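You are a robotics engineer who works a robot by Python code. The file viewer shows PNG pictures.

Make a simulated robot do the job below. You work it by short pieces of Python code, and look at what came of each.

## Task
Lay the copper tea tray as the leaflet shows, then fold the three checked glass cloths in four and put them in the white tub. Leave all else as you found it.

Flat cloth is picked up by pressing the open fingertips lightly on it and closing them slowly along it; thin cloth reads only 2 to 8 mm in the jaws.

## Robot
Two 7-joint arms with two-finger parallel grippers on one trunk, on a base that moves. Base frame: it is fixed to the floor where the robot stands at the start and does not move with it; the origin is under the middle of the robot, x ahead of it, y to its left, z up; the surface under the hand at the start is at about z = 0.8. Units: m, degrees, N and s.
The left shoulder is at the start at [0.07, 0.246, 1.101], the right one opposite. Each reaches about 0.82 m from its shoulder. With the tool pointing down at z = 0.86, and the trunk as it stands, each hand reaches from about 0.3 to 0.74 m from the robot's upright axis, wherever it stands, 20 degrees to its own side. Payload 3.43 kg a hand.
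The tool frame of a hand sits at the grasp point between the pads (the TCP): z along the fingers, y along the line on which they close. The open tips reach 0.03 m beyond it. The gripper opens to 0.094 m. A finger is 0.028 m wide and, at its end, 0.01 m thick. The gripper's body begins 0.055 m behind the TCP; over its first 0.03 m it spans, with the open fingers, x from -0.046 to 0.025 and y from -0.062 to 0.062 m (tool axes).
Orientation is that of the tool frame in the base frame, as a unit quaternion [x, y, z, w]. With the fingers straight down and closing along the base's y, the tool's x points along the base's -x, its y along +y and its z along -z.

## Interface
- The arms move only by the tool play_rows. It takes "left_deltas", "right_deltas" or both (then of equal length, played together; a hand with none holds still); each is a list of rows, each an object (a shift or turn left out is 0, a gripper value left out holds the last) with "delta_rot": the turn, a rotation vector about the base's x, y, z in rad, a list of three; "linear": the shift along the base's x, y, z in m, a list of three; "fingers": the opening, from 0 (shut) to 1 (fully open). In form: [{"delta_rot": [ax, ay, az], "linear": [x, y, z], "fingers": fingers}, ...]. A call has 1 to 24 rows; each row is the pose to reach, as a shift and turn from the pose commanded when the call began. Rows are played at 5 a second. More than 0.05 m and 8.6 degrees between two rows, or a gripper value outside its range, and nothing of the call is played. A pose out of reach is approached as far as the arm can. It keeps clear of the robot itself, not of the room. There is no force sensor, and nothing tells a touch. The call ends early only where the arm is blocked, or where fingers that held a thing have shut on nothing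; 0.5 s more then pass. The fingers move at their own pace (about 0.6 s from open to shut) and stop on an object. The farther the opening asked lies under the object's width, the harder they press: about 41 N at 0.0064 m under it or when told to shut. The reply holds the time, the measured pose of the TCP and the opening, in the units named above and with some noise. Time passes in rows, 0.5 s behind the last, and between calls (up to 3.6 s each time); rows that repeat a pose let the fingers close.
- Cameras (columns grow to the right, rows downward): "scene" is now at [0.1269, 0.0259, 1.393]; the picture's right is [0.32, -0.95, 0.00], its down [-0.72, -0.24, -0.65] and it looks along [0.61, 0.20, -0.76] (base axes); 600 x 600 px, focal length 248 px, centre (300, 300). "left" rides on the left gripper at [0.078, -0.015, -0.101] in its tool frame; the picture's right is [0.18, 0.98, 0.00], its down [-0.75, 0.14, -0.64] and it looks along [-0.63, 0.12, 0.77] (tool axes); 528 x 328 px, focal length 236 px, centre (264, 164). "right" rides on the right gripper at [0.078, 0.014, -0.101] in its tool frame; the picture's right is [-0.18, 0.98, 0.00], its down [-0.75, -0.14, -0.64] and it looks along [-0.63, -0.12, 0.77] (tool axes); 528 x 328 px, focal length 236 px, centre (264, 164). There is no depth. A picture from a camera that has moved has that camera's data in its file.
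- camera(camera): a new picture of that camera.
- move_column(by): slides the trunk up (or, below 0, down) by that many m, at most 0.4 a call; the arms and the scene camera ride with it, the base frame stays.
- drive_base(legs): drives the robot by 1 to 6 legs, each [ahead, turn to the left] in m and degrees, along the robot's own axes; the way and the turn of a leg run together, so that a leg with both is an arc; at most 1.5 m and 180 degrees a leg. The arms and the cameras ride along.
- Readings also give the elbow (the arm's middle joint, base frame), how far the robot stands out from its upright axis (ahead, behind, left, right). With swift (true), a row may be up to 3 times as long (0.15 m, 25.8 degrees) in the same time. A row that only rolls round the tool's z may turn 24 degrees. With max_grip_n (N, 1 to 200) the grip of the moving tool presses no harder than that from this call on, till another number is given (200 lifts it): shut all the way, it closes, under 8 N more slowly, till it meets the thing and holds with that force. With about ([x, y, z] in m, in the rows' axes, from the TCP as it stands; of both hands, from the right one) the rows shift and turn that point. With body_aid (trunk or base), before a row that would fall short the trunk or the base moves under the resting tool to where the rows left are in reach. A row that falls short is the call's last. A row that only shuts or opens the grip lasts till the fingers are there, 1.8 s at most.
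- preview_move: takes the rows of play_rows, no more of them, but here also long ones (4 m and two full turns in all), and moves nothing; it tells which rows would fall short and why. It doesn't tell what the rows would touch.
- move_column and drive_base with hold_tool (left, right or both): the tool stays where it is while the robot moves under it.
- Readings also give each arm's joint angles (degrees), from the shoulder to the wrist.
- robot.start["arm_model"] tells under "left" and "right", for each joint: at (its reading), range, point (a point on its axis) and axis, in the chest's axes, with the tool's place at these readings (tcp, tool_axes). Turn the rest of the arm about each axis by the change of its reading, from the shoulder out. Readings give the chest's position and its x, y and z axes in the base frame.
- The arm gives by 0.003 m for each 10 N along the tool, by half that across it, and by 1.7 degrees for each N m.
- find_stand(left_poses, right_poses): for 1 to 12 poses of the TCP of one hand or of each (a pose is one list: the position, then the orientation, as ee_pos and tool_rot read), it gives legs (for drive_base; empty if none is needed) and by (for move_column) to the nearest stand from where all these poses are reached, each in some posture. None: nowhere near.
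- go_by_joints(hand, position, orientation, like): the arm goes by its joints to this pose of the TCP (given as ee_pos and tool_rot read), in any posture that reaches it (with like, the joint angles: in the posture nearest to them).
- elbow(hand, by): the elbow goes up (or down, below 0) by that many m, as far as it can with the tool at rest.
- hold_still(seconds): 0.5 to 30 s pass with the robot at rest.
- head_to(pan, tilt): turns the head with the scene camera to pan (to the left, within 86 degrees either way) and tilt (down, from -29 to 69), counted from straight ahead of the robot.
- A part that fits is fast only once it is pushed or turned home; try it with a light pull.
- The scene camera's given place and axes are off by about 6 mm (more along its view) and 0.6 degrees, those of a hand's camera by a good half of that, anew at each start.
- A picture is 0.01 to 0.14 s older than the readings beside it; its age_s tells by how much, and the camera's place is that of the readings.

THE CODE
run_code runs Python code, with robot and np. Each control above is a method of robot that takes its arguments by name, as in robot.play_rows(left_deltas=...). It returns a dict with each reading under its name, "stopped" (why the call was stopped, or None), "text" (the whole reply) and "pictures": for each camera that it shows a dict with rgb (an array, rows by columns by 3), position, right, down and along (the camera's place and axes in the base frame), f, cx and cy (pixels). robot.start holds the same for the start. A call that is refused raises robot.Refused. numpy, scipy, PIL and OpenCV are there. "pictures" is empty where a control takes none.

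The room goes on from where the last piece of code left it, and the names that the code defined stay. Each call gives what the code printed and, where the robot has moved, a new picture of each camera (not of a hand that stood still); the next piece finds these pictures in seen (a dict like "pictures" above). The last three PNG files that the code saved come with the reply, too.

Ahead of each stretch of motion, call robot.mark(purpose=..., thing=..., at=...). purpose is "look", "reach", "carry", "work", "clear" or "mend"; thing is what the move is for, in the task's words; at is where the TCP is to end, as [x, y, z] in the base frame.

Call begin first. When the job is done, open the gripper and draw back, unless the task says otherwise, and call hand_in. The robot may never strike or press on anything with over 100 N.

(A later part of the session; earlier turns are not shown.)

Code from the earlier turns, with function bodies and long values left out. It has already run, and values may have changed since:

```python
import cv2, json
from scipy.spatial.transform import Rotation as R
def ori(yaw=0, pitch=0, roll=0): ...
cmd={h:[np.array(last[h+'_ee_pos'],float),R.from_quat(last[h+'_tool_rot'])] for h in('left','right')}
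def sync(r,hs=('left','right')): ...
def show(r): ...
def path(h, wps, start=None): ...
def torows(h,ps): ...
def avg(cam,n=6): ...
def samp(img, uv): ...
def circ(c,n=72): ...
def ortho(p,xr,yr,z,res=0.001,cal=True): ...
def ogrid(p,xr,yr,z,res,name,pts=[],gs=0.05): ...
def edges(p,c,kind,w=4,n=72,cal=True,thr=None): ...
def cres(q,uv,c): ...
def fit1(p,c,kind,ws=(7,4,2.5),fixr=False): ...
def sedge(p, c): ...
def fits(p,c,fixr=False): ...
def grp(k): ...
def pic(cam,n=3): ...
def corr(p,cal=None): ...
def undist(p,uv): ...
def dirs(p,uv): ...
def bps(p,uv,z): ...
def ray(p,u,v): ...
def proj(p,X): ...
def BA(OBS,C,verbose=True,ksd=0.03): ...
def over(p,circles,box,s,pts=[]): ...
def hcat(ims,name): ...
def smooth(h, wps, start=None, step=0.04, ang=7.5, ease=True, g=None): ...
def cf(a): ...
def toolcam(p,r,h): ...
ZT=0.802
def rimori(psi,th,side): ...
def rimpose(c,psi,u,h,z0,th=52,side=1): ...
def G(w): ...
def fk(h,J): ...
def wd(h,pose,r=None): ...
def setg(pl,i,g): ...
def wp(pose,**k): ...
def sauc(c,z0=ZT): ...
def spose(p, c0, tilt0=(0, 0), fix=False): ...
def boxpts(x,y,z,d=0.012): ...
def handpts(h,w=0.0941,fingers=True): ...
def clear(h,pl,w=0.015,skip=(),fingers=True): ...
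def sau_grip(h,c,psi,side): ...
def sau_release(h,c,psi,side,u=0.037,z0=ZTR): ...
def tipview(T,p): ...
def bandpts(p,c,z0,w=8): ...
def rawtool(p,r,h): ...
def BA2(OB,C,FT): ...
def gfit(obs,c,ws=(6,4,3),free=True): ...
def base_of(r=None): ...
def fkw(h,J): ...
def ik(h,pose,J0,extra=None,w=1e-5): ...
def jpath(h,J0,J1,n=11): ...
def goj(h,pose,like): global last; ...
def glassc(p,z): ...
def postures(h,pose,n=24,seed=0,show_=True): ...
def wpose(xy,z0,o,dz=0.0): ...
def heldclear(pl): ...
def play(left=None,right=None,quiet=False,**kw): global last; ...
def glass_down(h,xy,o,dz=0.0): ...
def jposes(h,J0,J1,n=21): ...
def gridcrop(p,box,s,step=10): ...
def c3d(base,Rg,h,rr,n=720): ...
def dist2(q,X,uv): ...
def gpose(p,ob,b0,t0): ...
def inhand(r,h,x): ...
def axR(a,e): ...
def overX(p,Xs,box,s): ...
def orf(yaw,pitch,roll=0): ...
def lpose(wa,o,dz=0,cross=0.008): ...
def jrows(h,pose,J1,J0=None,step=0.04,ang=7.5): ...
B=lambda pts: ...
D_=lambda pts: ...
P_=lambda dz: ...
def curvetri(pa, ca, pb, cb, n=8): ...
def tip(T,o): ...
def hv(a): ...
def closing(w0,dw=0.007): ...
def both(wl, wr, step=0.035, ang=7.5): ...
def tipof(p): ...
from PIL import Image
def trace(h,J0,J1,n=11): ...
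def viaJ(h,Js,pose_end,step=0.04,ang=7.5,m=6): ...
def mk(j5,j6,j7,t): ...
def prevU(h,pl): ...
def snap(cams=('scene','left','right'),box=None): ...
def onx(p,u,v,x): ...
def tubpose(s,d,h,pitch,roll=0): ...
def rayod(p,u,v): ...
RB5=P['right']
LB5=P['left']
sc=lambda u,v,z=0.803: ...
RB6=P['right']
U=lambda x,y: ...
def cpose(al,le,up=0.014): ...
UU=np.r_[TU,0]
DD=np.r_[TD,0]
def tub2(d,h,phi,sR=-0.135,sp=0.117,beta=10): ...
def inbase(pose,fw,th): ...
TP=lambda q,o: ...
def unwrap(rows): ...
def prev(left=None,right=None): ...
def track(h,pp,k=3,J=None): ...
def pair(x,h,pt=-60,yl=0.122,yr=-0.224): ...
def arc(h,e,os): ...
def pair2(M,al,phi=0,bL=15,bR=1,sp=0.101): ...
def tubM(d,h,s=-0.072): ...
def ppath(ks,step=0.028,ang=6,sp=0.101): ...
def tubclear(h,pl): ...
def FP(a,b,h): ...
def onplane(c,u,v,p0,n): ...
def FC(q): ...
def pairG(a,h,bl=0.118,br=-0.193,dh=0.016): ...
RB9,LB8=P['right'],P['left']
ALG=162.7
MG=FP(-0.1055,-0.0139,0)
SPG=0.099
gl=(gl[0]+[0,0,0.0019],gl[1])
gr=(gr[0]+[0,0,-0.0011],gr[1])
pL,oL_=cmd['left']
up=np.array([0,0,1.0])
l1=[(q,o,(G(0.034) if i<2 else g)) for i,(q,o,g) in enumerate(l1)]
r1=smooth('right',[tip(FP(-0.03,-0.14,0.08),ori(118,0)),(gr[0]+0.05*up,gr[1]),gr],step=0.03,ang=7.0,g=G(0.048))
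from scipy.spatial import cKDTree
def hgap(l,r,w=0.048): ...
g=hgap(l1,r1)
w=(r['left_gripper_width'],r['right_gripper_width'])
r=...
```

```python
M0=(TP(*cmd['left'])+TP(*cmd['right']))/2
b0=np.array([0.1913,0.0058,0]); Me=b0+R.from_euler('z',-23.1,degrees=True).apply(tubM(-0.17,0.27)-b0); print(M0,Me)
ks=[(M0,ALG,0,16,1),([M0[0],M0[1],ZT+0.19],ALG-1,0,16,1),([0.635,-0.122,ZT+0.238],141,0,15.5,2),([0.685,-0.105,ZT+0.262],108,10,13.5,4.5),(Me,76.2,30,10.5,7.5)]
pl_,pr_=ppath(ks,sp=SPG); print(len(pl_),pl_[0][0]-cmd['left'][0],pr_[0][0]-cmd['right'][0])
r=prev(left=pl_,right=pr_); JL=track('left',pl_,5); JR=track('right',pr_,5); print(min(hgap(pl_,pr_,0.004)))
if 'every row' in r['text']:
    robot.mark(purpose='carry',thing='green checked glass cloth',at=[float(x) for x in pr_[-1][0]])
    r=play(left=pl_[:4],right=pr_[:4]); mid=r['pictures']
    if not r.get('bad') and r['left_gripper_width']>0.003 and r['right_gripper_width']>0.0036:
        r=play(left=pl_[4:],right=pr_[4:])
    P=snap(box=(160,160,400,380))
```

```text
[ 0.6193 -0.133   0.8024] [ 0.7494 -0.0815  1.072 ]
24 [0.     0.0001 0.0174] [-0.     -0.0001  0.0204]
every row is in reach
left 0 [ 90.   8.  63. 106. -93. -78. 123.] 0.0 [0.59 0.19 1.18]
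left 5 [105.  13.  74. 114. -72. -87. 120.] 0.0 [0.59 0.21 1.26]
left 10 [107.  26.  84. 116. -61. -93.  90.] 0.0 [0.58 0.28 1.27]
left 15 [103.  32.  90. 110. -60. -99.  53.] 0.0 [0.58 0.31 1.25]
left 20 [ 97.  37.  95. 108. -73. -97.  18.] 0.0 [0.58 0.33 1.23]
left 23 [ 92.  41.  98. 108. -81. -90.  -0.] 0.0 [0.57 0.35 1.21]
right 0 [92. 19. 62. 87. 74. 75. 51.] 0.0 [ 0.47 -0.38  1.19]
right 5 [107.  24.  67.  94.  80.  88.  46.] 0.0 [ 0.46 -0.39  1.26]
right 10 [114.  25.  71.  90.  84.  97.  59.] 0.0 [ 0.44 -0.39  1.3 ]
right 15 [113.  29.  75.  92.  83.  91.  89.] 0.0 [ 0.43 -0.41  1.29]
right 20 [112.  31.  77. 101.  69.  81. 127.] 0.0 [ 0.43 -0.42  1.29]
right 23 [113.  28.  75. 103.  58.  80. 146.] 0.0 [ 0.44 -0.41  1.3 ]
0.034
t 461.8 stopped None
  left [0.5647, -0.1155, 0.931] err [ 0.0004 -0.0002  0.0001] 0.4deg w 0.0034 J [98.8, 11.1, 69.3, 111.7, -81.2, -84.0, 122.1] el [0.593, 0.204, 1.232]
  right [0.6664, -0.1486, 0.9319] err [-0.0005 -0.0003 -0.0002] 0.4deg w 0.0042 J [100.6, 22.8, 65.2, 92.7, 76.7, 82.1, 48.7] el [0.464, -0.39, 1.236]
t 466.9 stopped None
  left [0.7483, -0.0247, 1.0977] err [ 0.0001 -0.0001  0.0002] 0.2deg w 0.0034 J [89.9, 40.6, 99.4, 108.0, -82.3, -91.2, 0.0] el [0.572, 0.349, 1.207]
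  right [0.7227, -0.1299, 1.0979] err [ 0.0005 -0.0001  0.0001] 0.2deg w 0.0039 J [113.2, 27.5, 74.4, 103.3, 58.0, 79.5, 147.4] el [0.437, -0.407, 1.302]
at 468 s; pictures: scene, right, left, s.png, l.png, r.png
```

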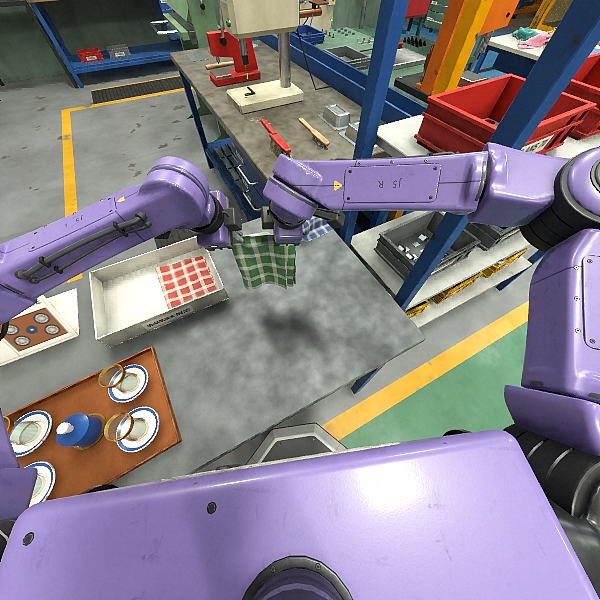

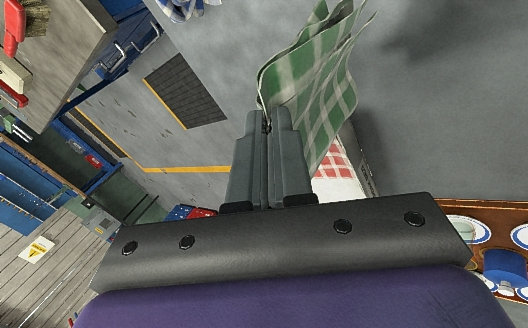

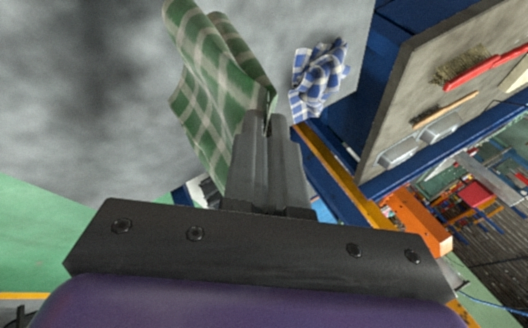

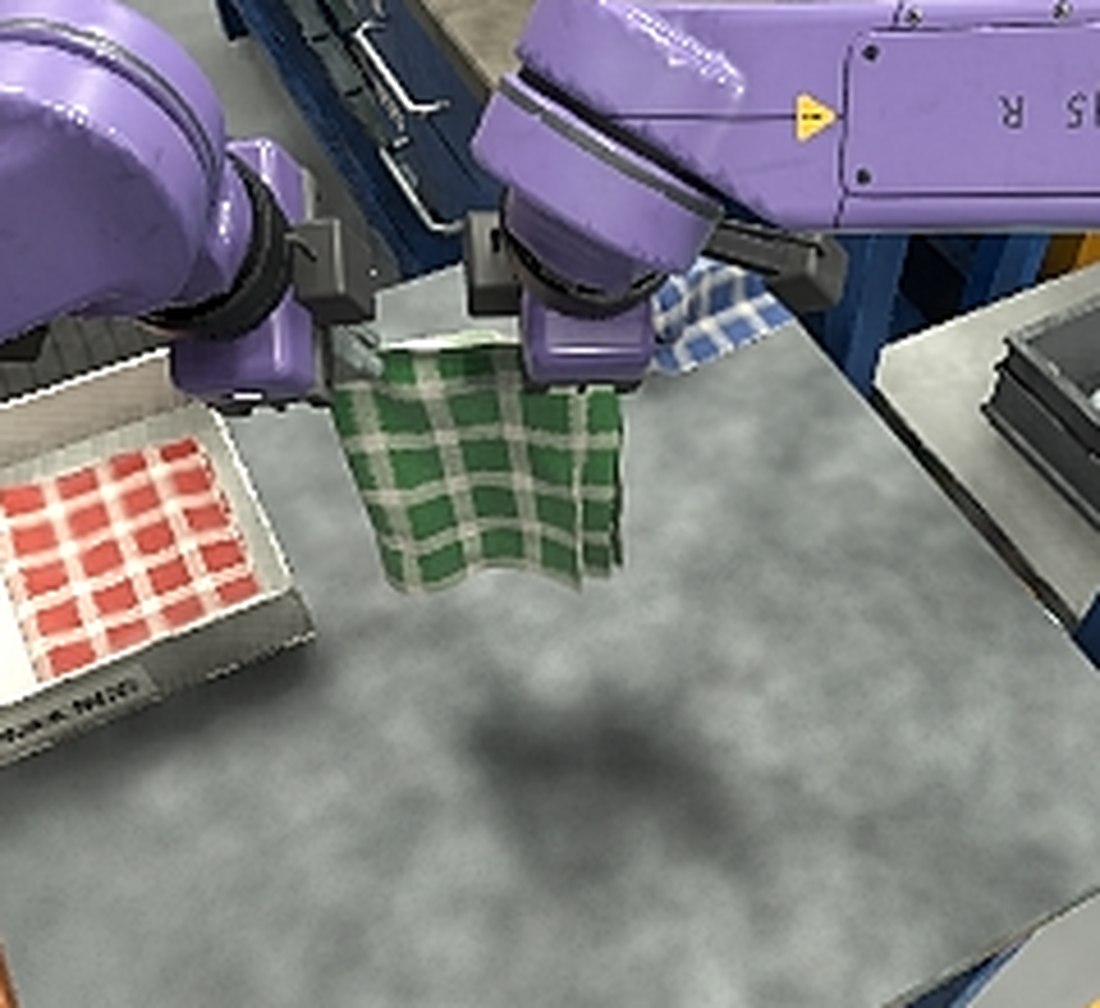

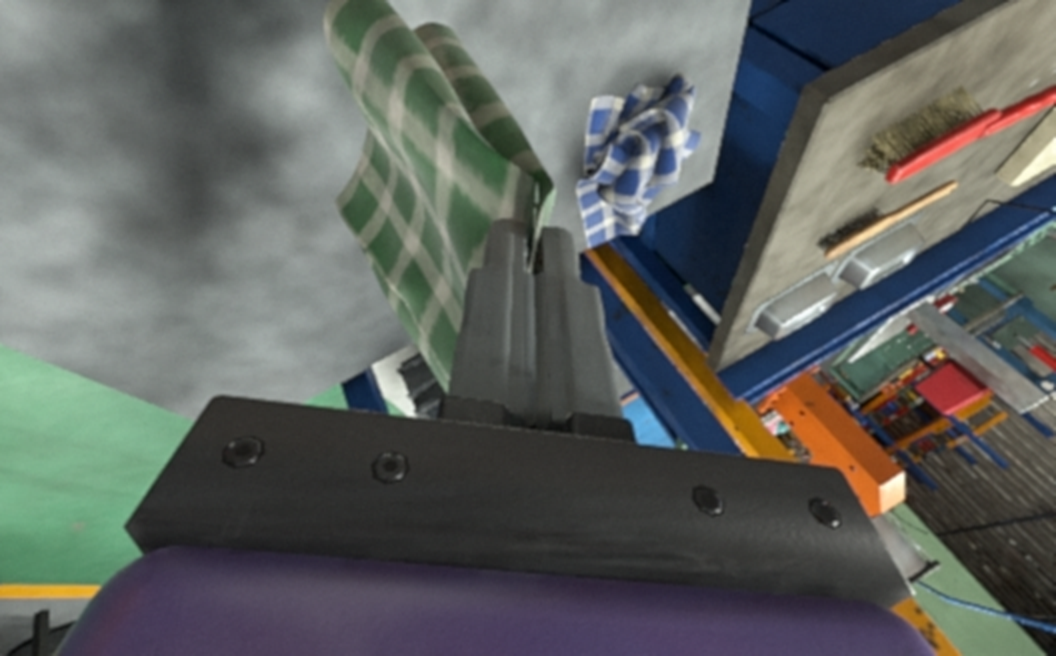

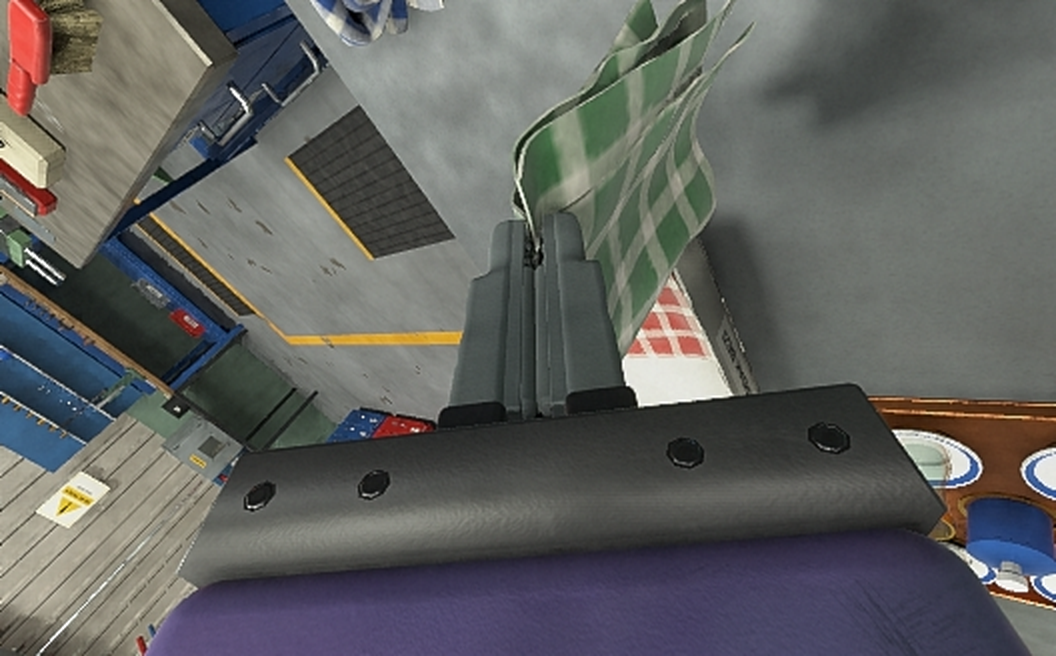

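```python
robot.mark(purpose='carry',thing='green checked glass cloth',at=[0.73,0.09,1.098])
r=robot.drive_base(legs=[[0.0,23.1]]); last=r; sync(r); show(r); print(r['robot x, y, heading'],r['chest position'])
S38=pic('scene',3); s_=corr(S38)
im=np.array(Image.fromarray(S38['rgb']).resize((1200,1200),Image.LANCZOS))
for X in [(0.738,0.399,0.86),(0.797,0.046,0.86),(1.051,0.087,0.86),(0.994,0.441,0.86),(0.738,0.4,ZT),(0.798,0.045,ZT),(0.527,0.431,0.88),(1.175,-0.364,ZT),(0.471,-0.471,ZT)]:
    uv=proj(s_,np.array(X)); cv2.circle(im,(int(uv[0]*2),int(uv[1]*2)),5,(255,0,255),1)
Image.fromarray(im[300:900,100:1100]).save('a.png')
M0=(TP(*cmd['left'])+TP(*cmd['right']))/2; dv=TP(*cmd['left'])-TP(*cmd['right']); print(M0,tubM(-0.17,0.27),np.degrees(np.arctan2(dv[1],dv[0])))
```

```text
t 469.7 stopped None
  left [0.7148, 0.1964, 1.0974] err [0. 0. 0.] 0.0deg w 0.0034 J [89.9, 40.6, 99.3, 107.9, -82.3, -91.0, -0.3] el [0.405, 0.471, 1.207]
  right [0.732, 0.089, 1.0982] err [0. 0. 0.] 0.0deg w 0.0039 J [113.3, 27.7, 74.5, 103.4, 58.0, 79.5, 147.5] el [0.578, -0.277, 1.302]
[0.1905, 0.0, 12.0] [0.19, 0.0022, 1.2022]
[0.7381 0.1444 1.0721] [0.7389 0.1445 1.072 ] 99.16629420660938
at 470 s; pictures: scene, right, left, a.png
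```

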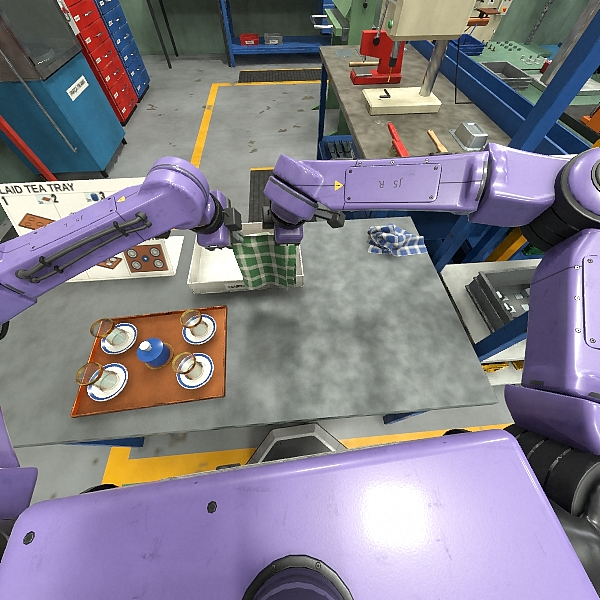

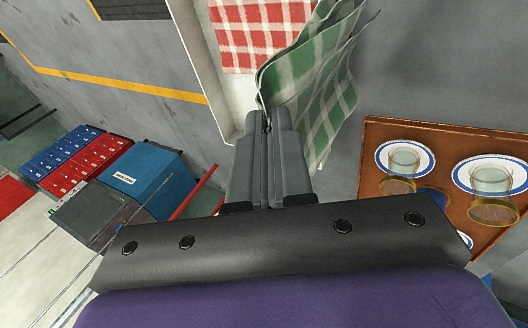

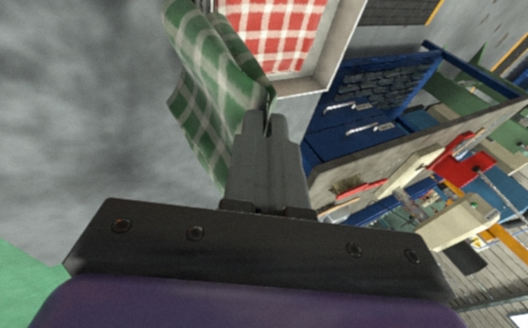

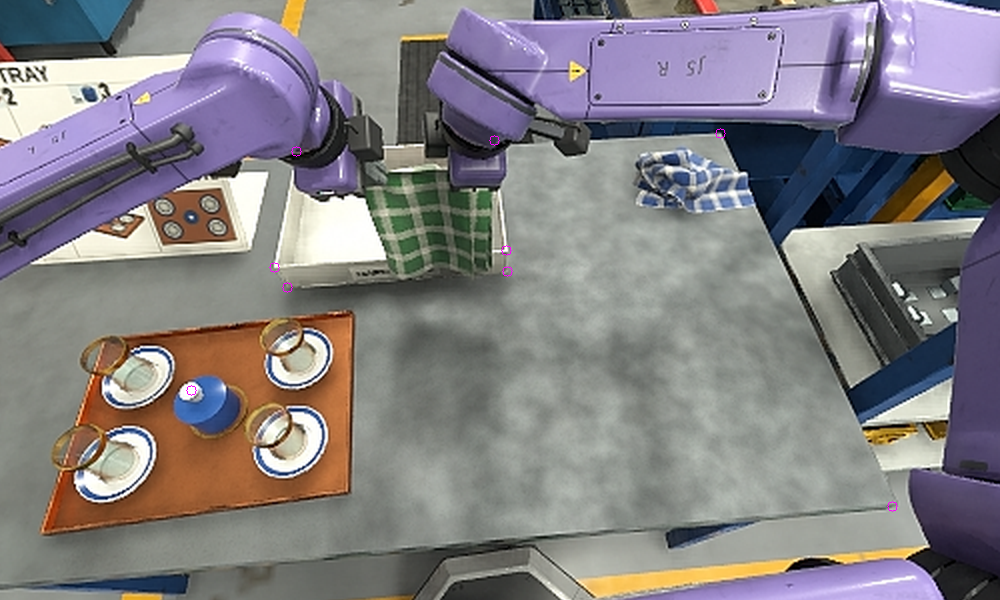

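```python
dz=0.009
ks=[(M0,99.2,30,10.5,7.5),(tubM(-0.03,0.266),99.3,50,10.5,8.5),(tubM(0.07,0.228+dz),99.3,62,10.5,9.5),(tubM(0.099,0.187+dz),99.3,65,10.5,9.5)]
ks2=[ks[-1],(tubM(0.055,0.165+dz),99.3,60,10.5,9.5),(tubM(-0.02,0.09+dz),99.3,40,10.5,8.5),(tubM(-0.075,0.032+dz),99.3,22,10.5,7.5),(tubM(-0.087,0.021+dz),99.3,11,10.5,7.5)]
a1,b1=ppath(ks,step=0.025,sp=SPG); a2,b2=ppath(ks2,step=0.02,sp=SPG)
print(len(a1),len(a2)); r=prev(left=a1+a2,right=b1+b2); print(tubclear('left',a1+a2),tubclear('right',b1+b2),max(wd('left',p[:2]) for p in a1+a2),max(wd('right',p[:2]) for p in b1+b2))
if 'every row' in r['text']:
    robot.mark(purpose='carry',thing='green checked glass cloth',at=[float(x) for x in b2[-1][0]])
    r=play(left=a1,right=b1)
    P=snap(box=(170,190,350,320))
```

```text
13 15
every row is in reach
0.0021 0.0019 0.6005672436320627 0.6036932010255366
t 474.3 stopped None
  left [0.9685, 0.2387, 1.0108] err [-0.0006  0.0008  0.0003] 0.2deg w 0.0034 J [76.5, 10.6, 95.7, 44.4, -138.3, -29.4, -28.0] el [0.478, 0.342, 1.138]
  right [0.9863, 0.1306, 1.0106] err [-0.0004  0.0007  0.0001] 0.2deg w 0.0039 J [84.3, 4.5, 75.9, 42.2, 23.8, 34.9, 160.0] el [0.591, -0.157, 1.167]
at 476 s; pictures: scene, right, left, s.png, l.png, r.png
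```

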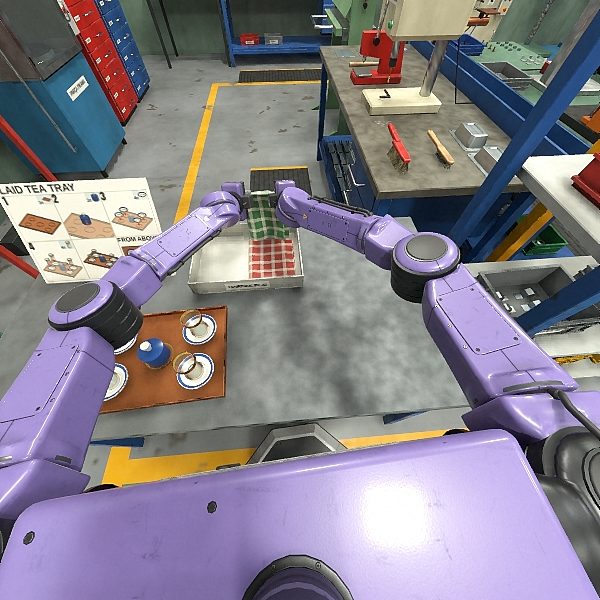

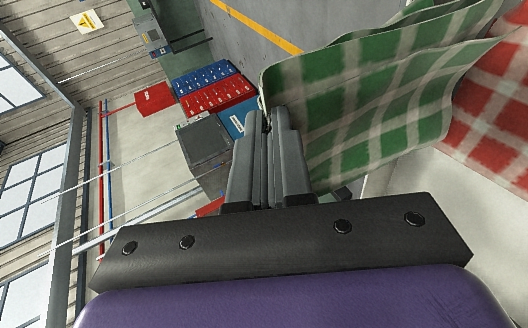

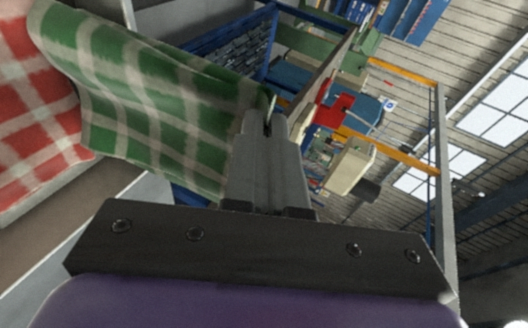

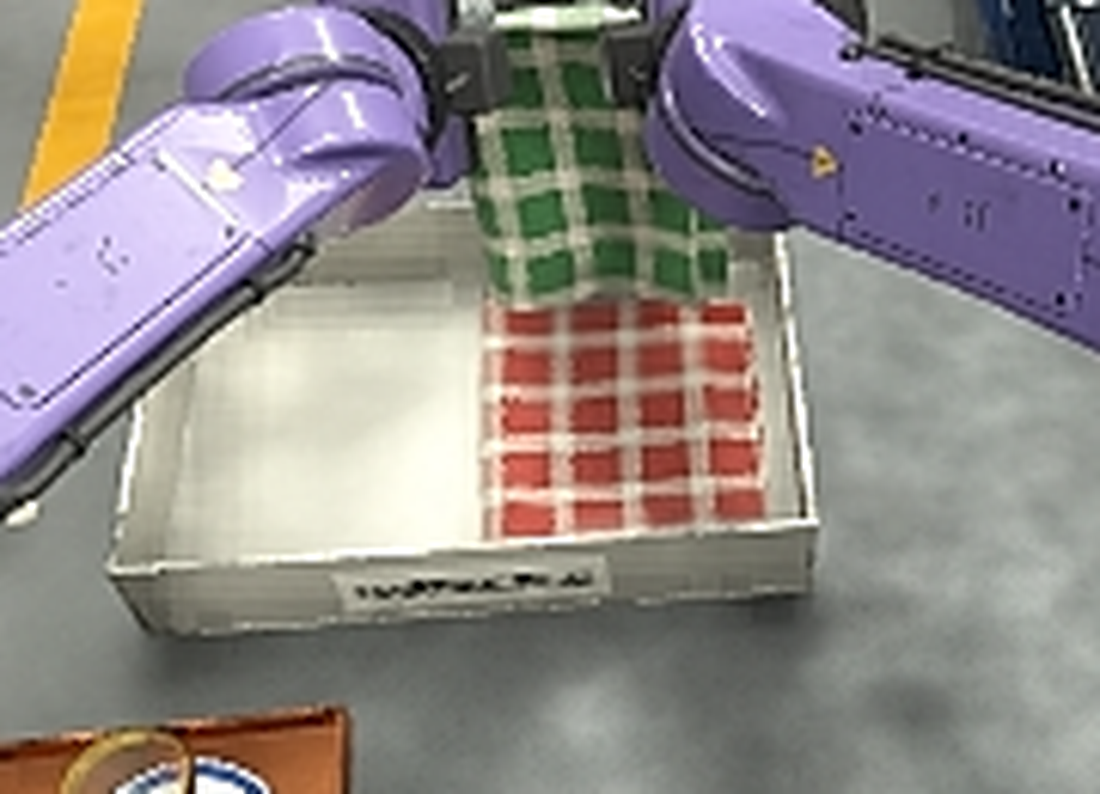

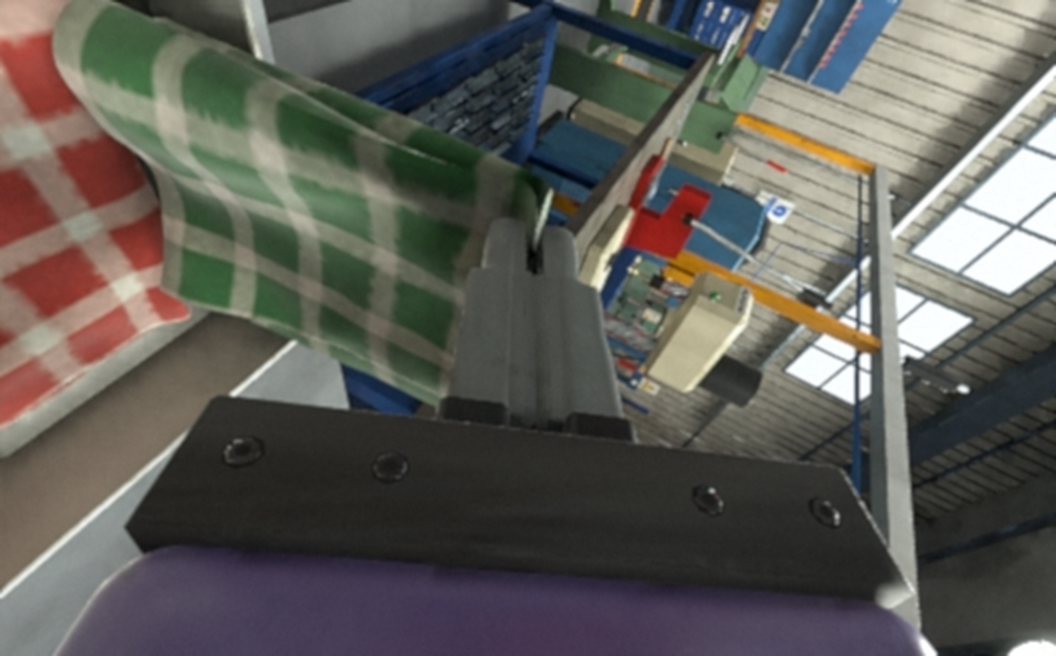

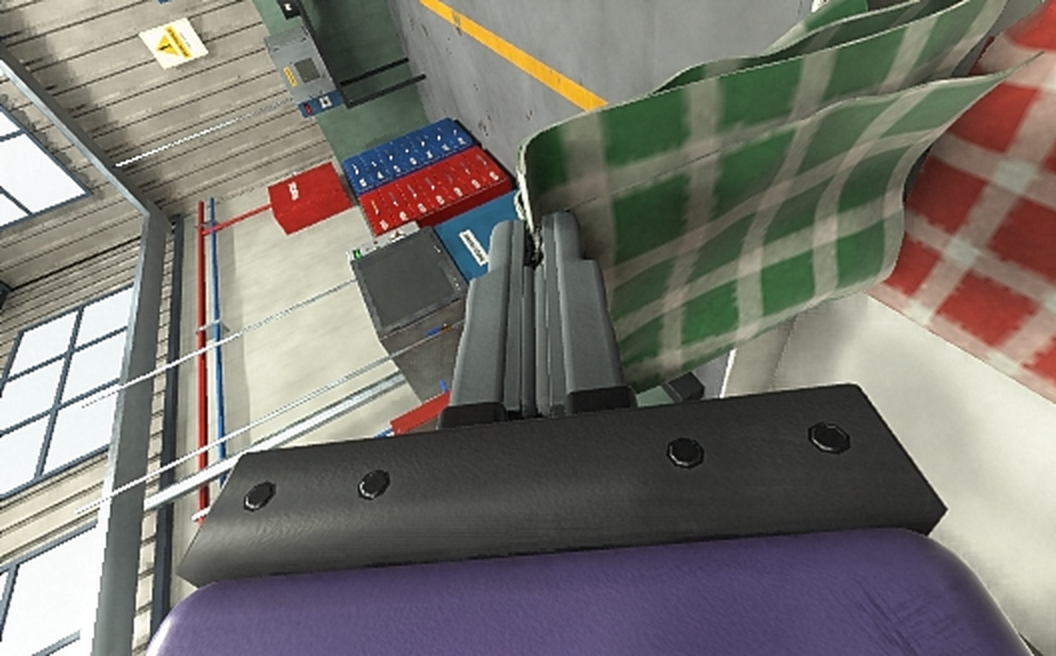

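```python
print([tubclear('left',[p]) for p in a2])
ks2=[ks[-1],(tubM(0.055,0.165+dz),99.3,59,10.5,9.5),(tubM(-0.02,0.09+dz),99.3,34,10.5,8.5),(tubM(-0.068,0.036+dz),99.3,16,10.5,7.5),(tubM(-0.082,0.021+dz),99.3,9,10.5,7.5)]
a2,b2=ppath(ks2,step=0.02,sp=SPG)
print([float(min(tubclear('left',[p]),tubclear('right',[q]))) for p,q in zip(a2,b2)]); print([round(float(max(wd('left',p[:2]),wd('right',q[:2]))),3) for p,q in zip(a2,b2)])
r=prev(left=a2,right=b2)
```

```text
[np.float64(0.1187), np.float64(0.12), np.float64(0.1226), np.float64(0.1136), np.float64(0.0999), np.float64(0.087), np.float64(0.0752), np.float64(0.0648), np.float64(0.0565), np.float64(0.0487), np.float64(0.0326), np.float64(0.0181), np.float64(0.0085), np.float64(0.0036), np.float64(0.0021)]
[0.1126, 0.1081, 0.0997, 0.0893, 0.0785, 0.0683, 0.0591, 0.0512, 0.0451, 0.0419, 0.0385, 0.0241, 0.0119, 0.008]
[0.595, 0.584, 0.575, 0.57, 0.567, 0.566, 0.565, 0.566, 0.569, 0.573, 0.579, 0.586, 0.595, 0.599]
every row is in reach
at 476 s; pictures: scene
```

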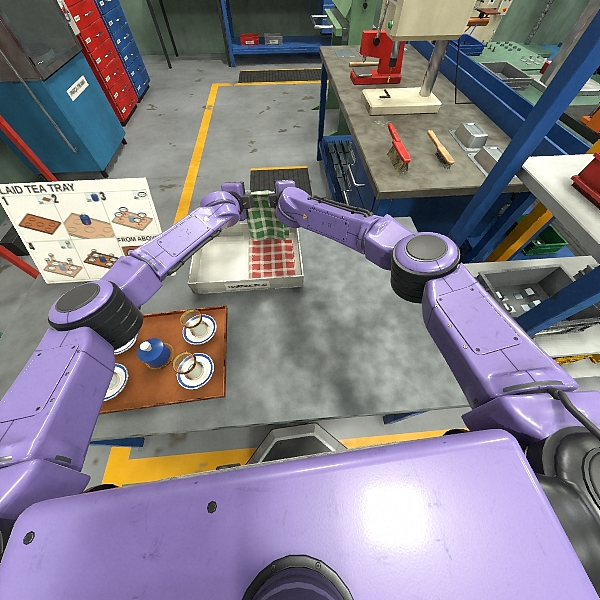

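```python
robot.mark(purpose='carry',thing='green checked glass cloth',at=[float(x) for x in b2[-1][0]])
r=play(left=a2,right=b2)
P=snap(box=(170,190,350,320))
```

```text
t 479.5 stopped None
  left [0.8122, 0.2128, 0.8614] err [-0.0001  0.0006  0.0003] 0.2deg w 0.0031 J [71.0, 12.9, 97.3, 49.2, -79.5, -79.2, -35.9] el [0.467, 0.351, 1.112]
  right [0.8295, 0.1063, 0.8613] err [-0.0003  0.0011 -0.0001] 0.2deg w 0.0039 J [78.9, 5.3, 79.2, 45.2, 69.3, 73.3, 113.1] el [0.587, -0.162, 1.141]
at 480 s; pictures: scene, right, left, s.png, l.png, r.png
```

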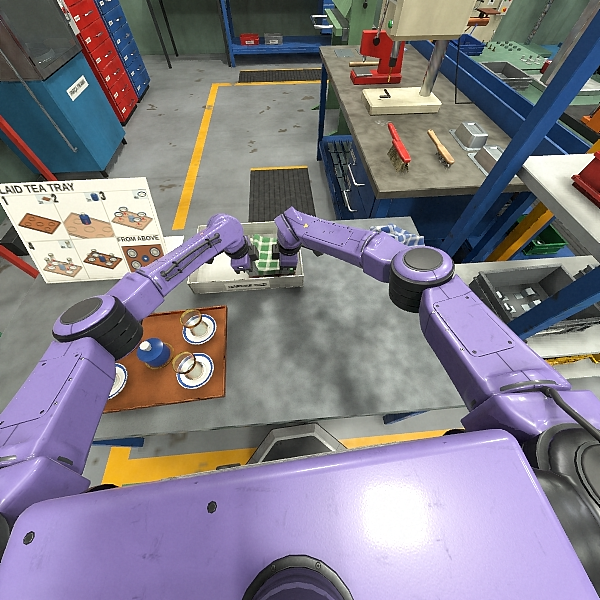

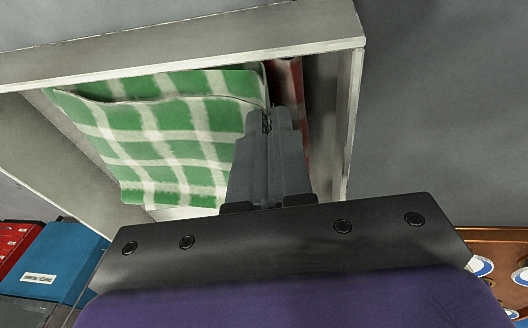

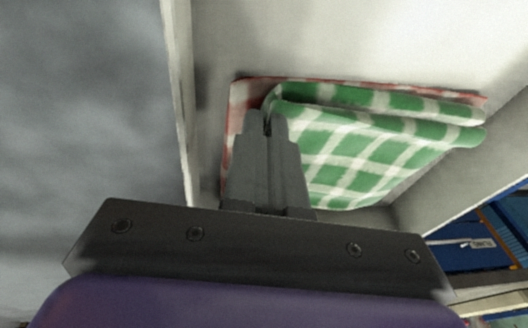

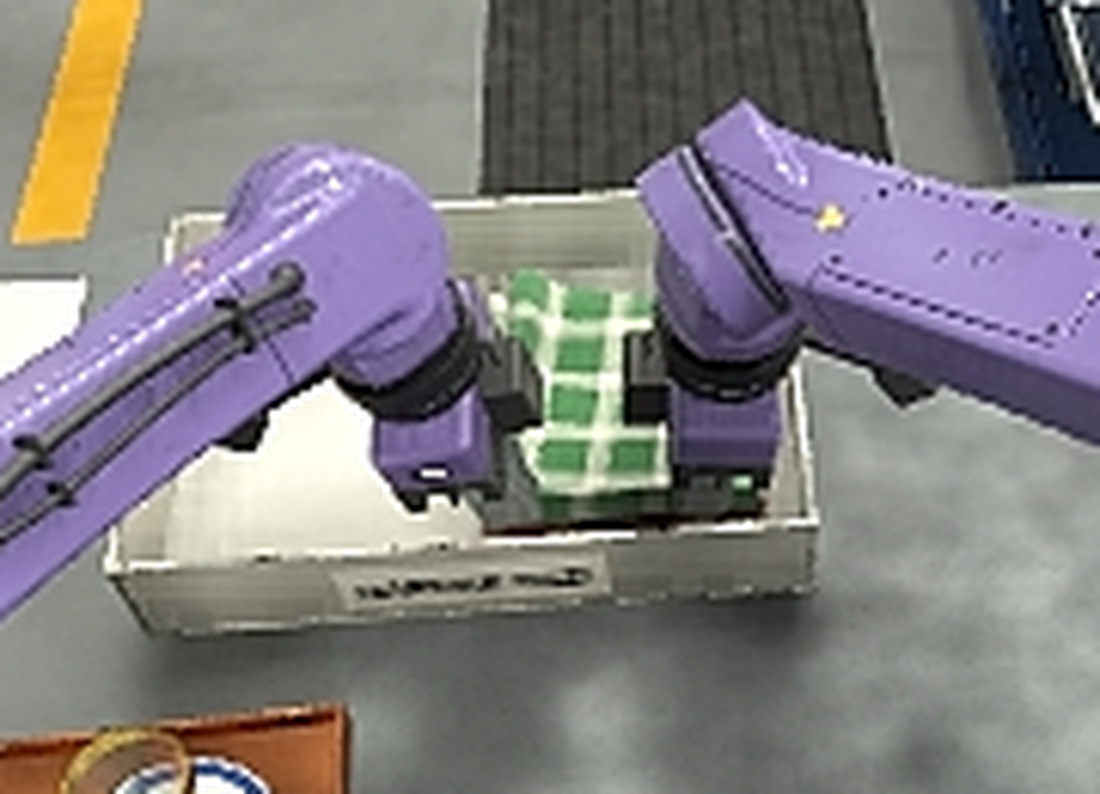

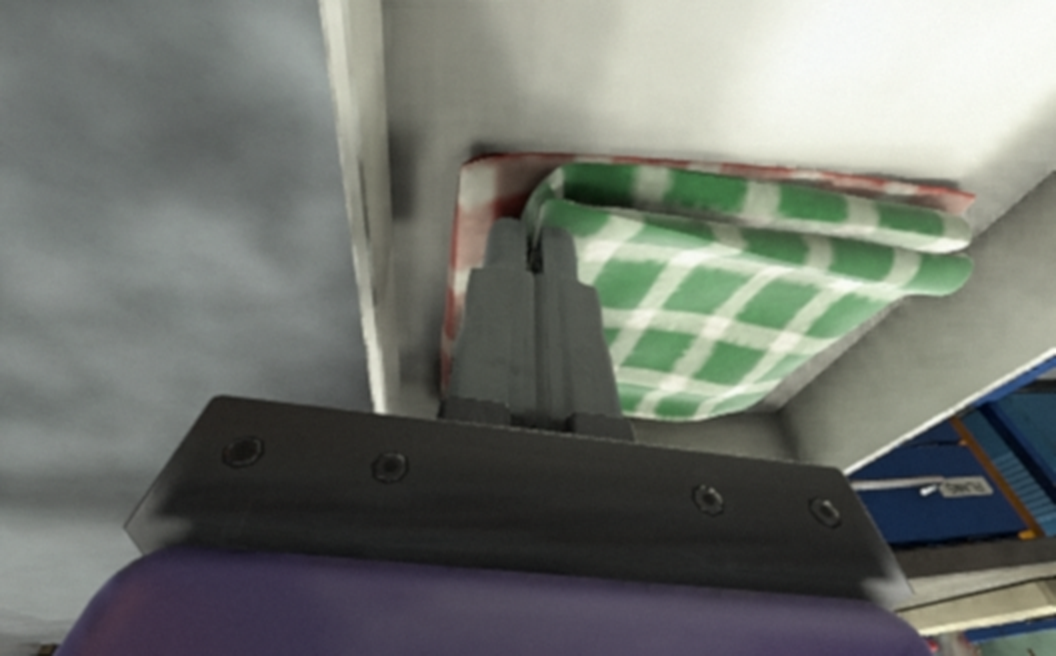

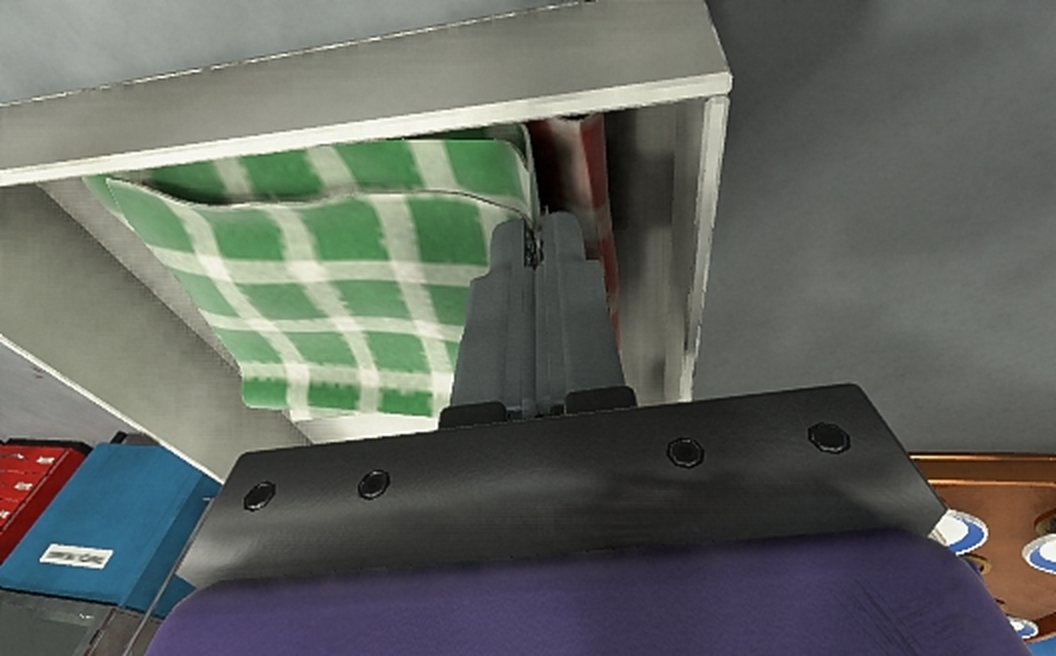

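```python
(pL,oL_),(pR,oR_)=cmd['left'],cmd['right']
l0=[(pL,oL_,G(0.013)),(pL+[0,0,0.002]+0.001*DD,oL_,None)]; r0=[(pR,oR_,G(0.013)),(pR+[0,0,0.002]+0.001*DD,oR_,None)]
u1=0.002*DD+[0,0,0.045]
tl=tip(tubM(-0.13,0.15,0.0),R.from_rotvec(-np.radians(12)*UU)*ori(-80.7,5)); tr=tip(tubM(-0.12,0.15,-0.22),R.from_rotvec(-np.radians(12)*UU)*ori(99.3,5))
l1=smooth('left',[(pL+u1,oL_),(pL+[-0.003,0.003,0.085],oL_),tl],start=l0[-1][:2],step=0.03); r1=smooth('right',[(pR+u1,oR_),(pR+[-0.003,-0.008,0.085],oR_),tr],start=r0[-1][:2],step=0.03)
r=prev(left=l0+l1,right=r0+r1)
if 'every row' in r['text']:
    robot.mark(purpose='clear',thing='green checked glass cloth',at=[float(x) for x in tr[0]])
    r=play(left=l0+l1,right=r0+r1)
    P=snap(box=(170,190,450,320))
```

```text
every row is in reach
t 482.4 stopped None
  left [0.7599, 0.2246, 0.981] err [-0.0003  0.001  -0.0002] 0.1deg w 0.0132 J [81.0, 28.7, 96.7, 80.9, -75.0, -95.3, -12.5] el [0.442, 0.425, 1.164]
  right [0.8059, 0.0044, 0.9811] err [-0.0005  0.0015 -0.0001] 0.2deg w 0.0129 J [95.1, 32.7, 77.1, 84.0, 64.8, 81.9, 120.9] el [0.59, -0.298, 1.219]
at 482 s; pictures: scene, right, left, s.png, l.png, r.png
```

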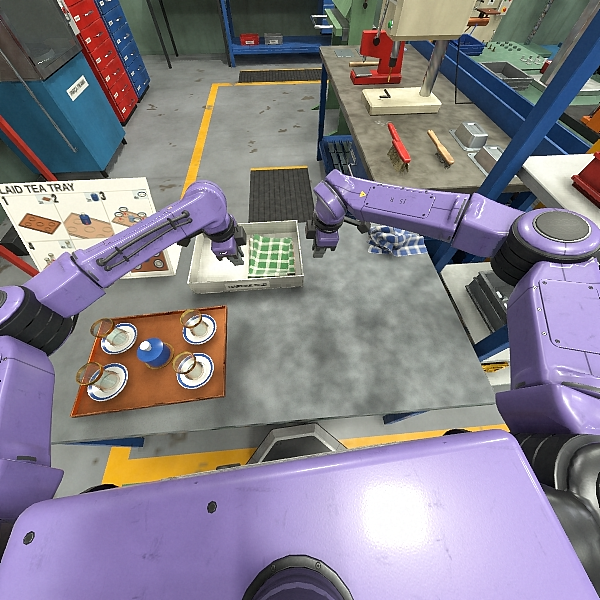

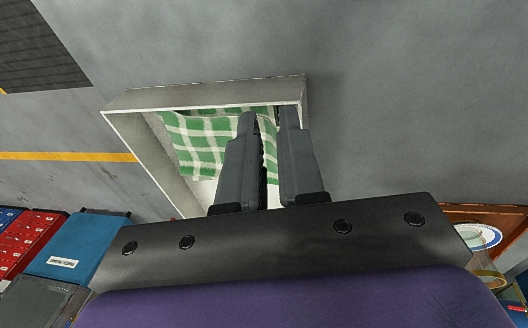

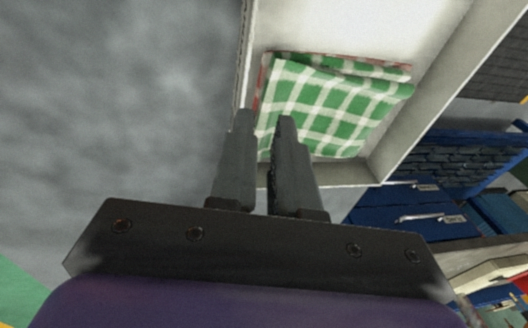

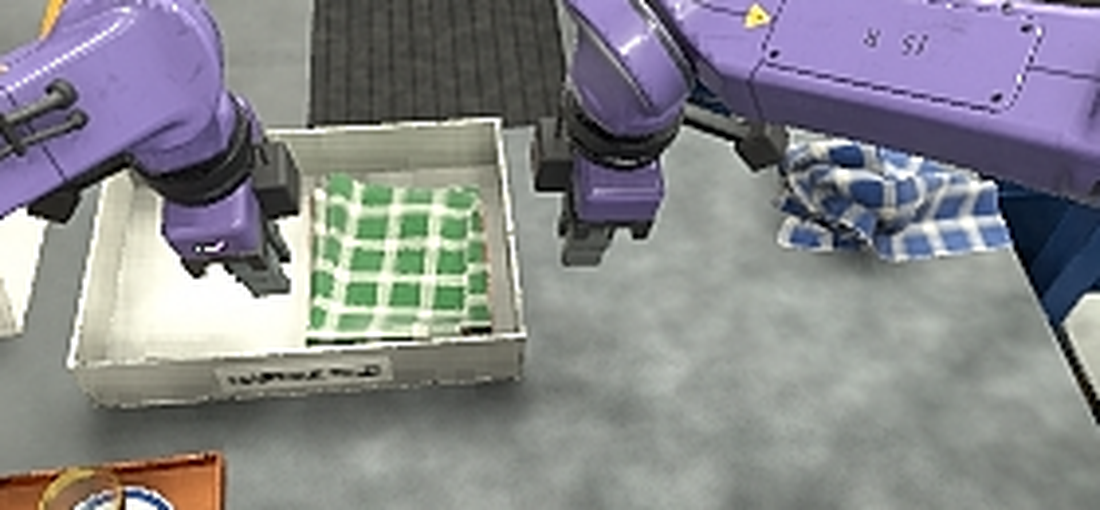

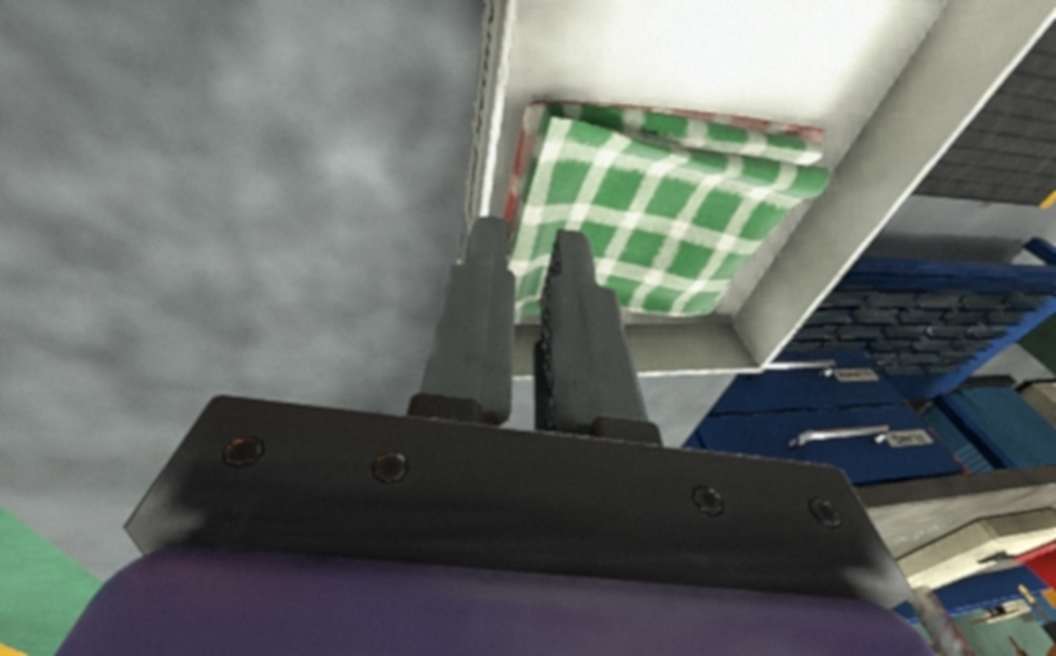

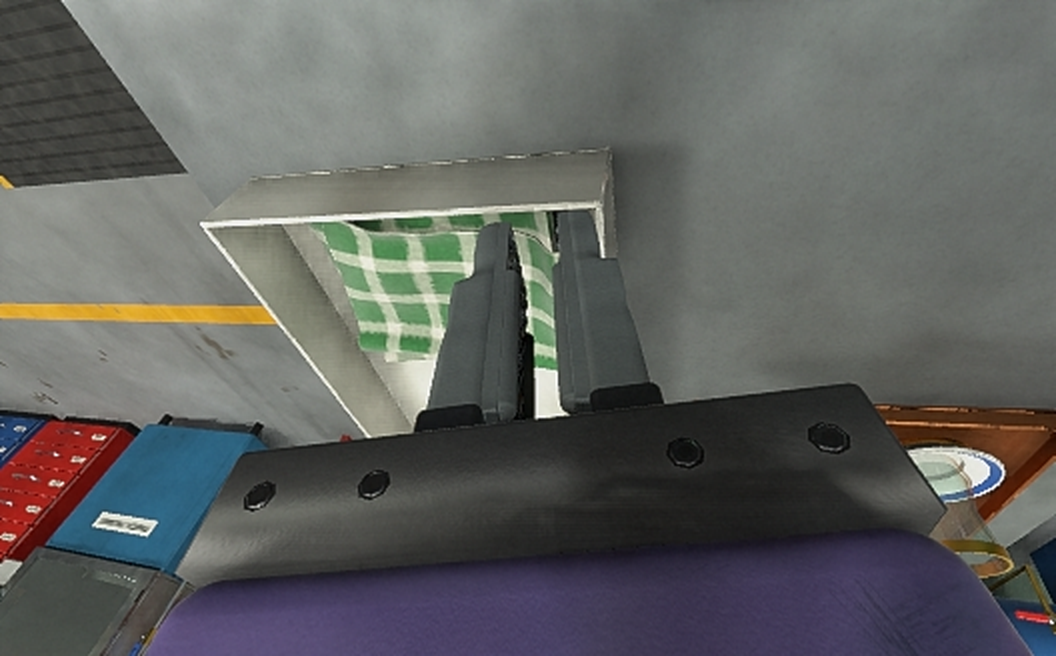

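```python
LT2,RT2,ST2=P['left'],P['right'],P['scene']
hcat([gridcrop(RB9,(80,55,200,180),7,step=20),gridcrop(LB8,(340,95,435,195),8,step=20)],'a.png')
hcat([gridcrop(RB6,(95,0,250,110),6,step=20),gridcrop(S38,(360,218,435,262),10,step=10)],'b.png')
hcat([gridcrop(RB5,(380,0,528,200),5,step=20),gridcrop(LB5,(320,0,450,150),6,step=20)],'c.png')
for n_ in ('RB1','RB5','RB6','RB7','RB9','LB5','LB6','LB7','LB8'):
    p=globals()[n_]; print(n_,np.round(p['position'],3),np.round(proj(corr(p),np.array([1.03,-0.27,0.81])),0))
```

```text
RB1 [ 0.624 -0.214  1.284] [109. 163.]
RB5 [ 0.585 -0.408  1.101] [  0. 149.]
RB6 [ 0.553 -0.408  1.156] [46. 83.]
RB7 [ 0.708 -0.297  1.068] [102.  77.]
RB9 [ 0.675 -0.411  1.244] [143. 132.]
LB5 [ 0.629 -0.03   1.233] [537.  53.]
LB6 [0.663 0.008 1.492] [361. 199.]
LB7 [0.798 0.071 1.071] [367. 167.]
LB8 [0.788 0.042 1.229] [384. 145.]
at 482 s; pictures: a.png, b.png, c.png
```

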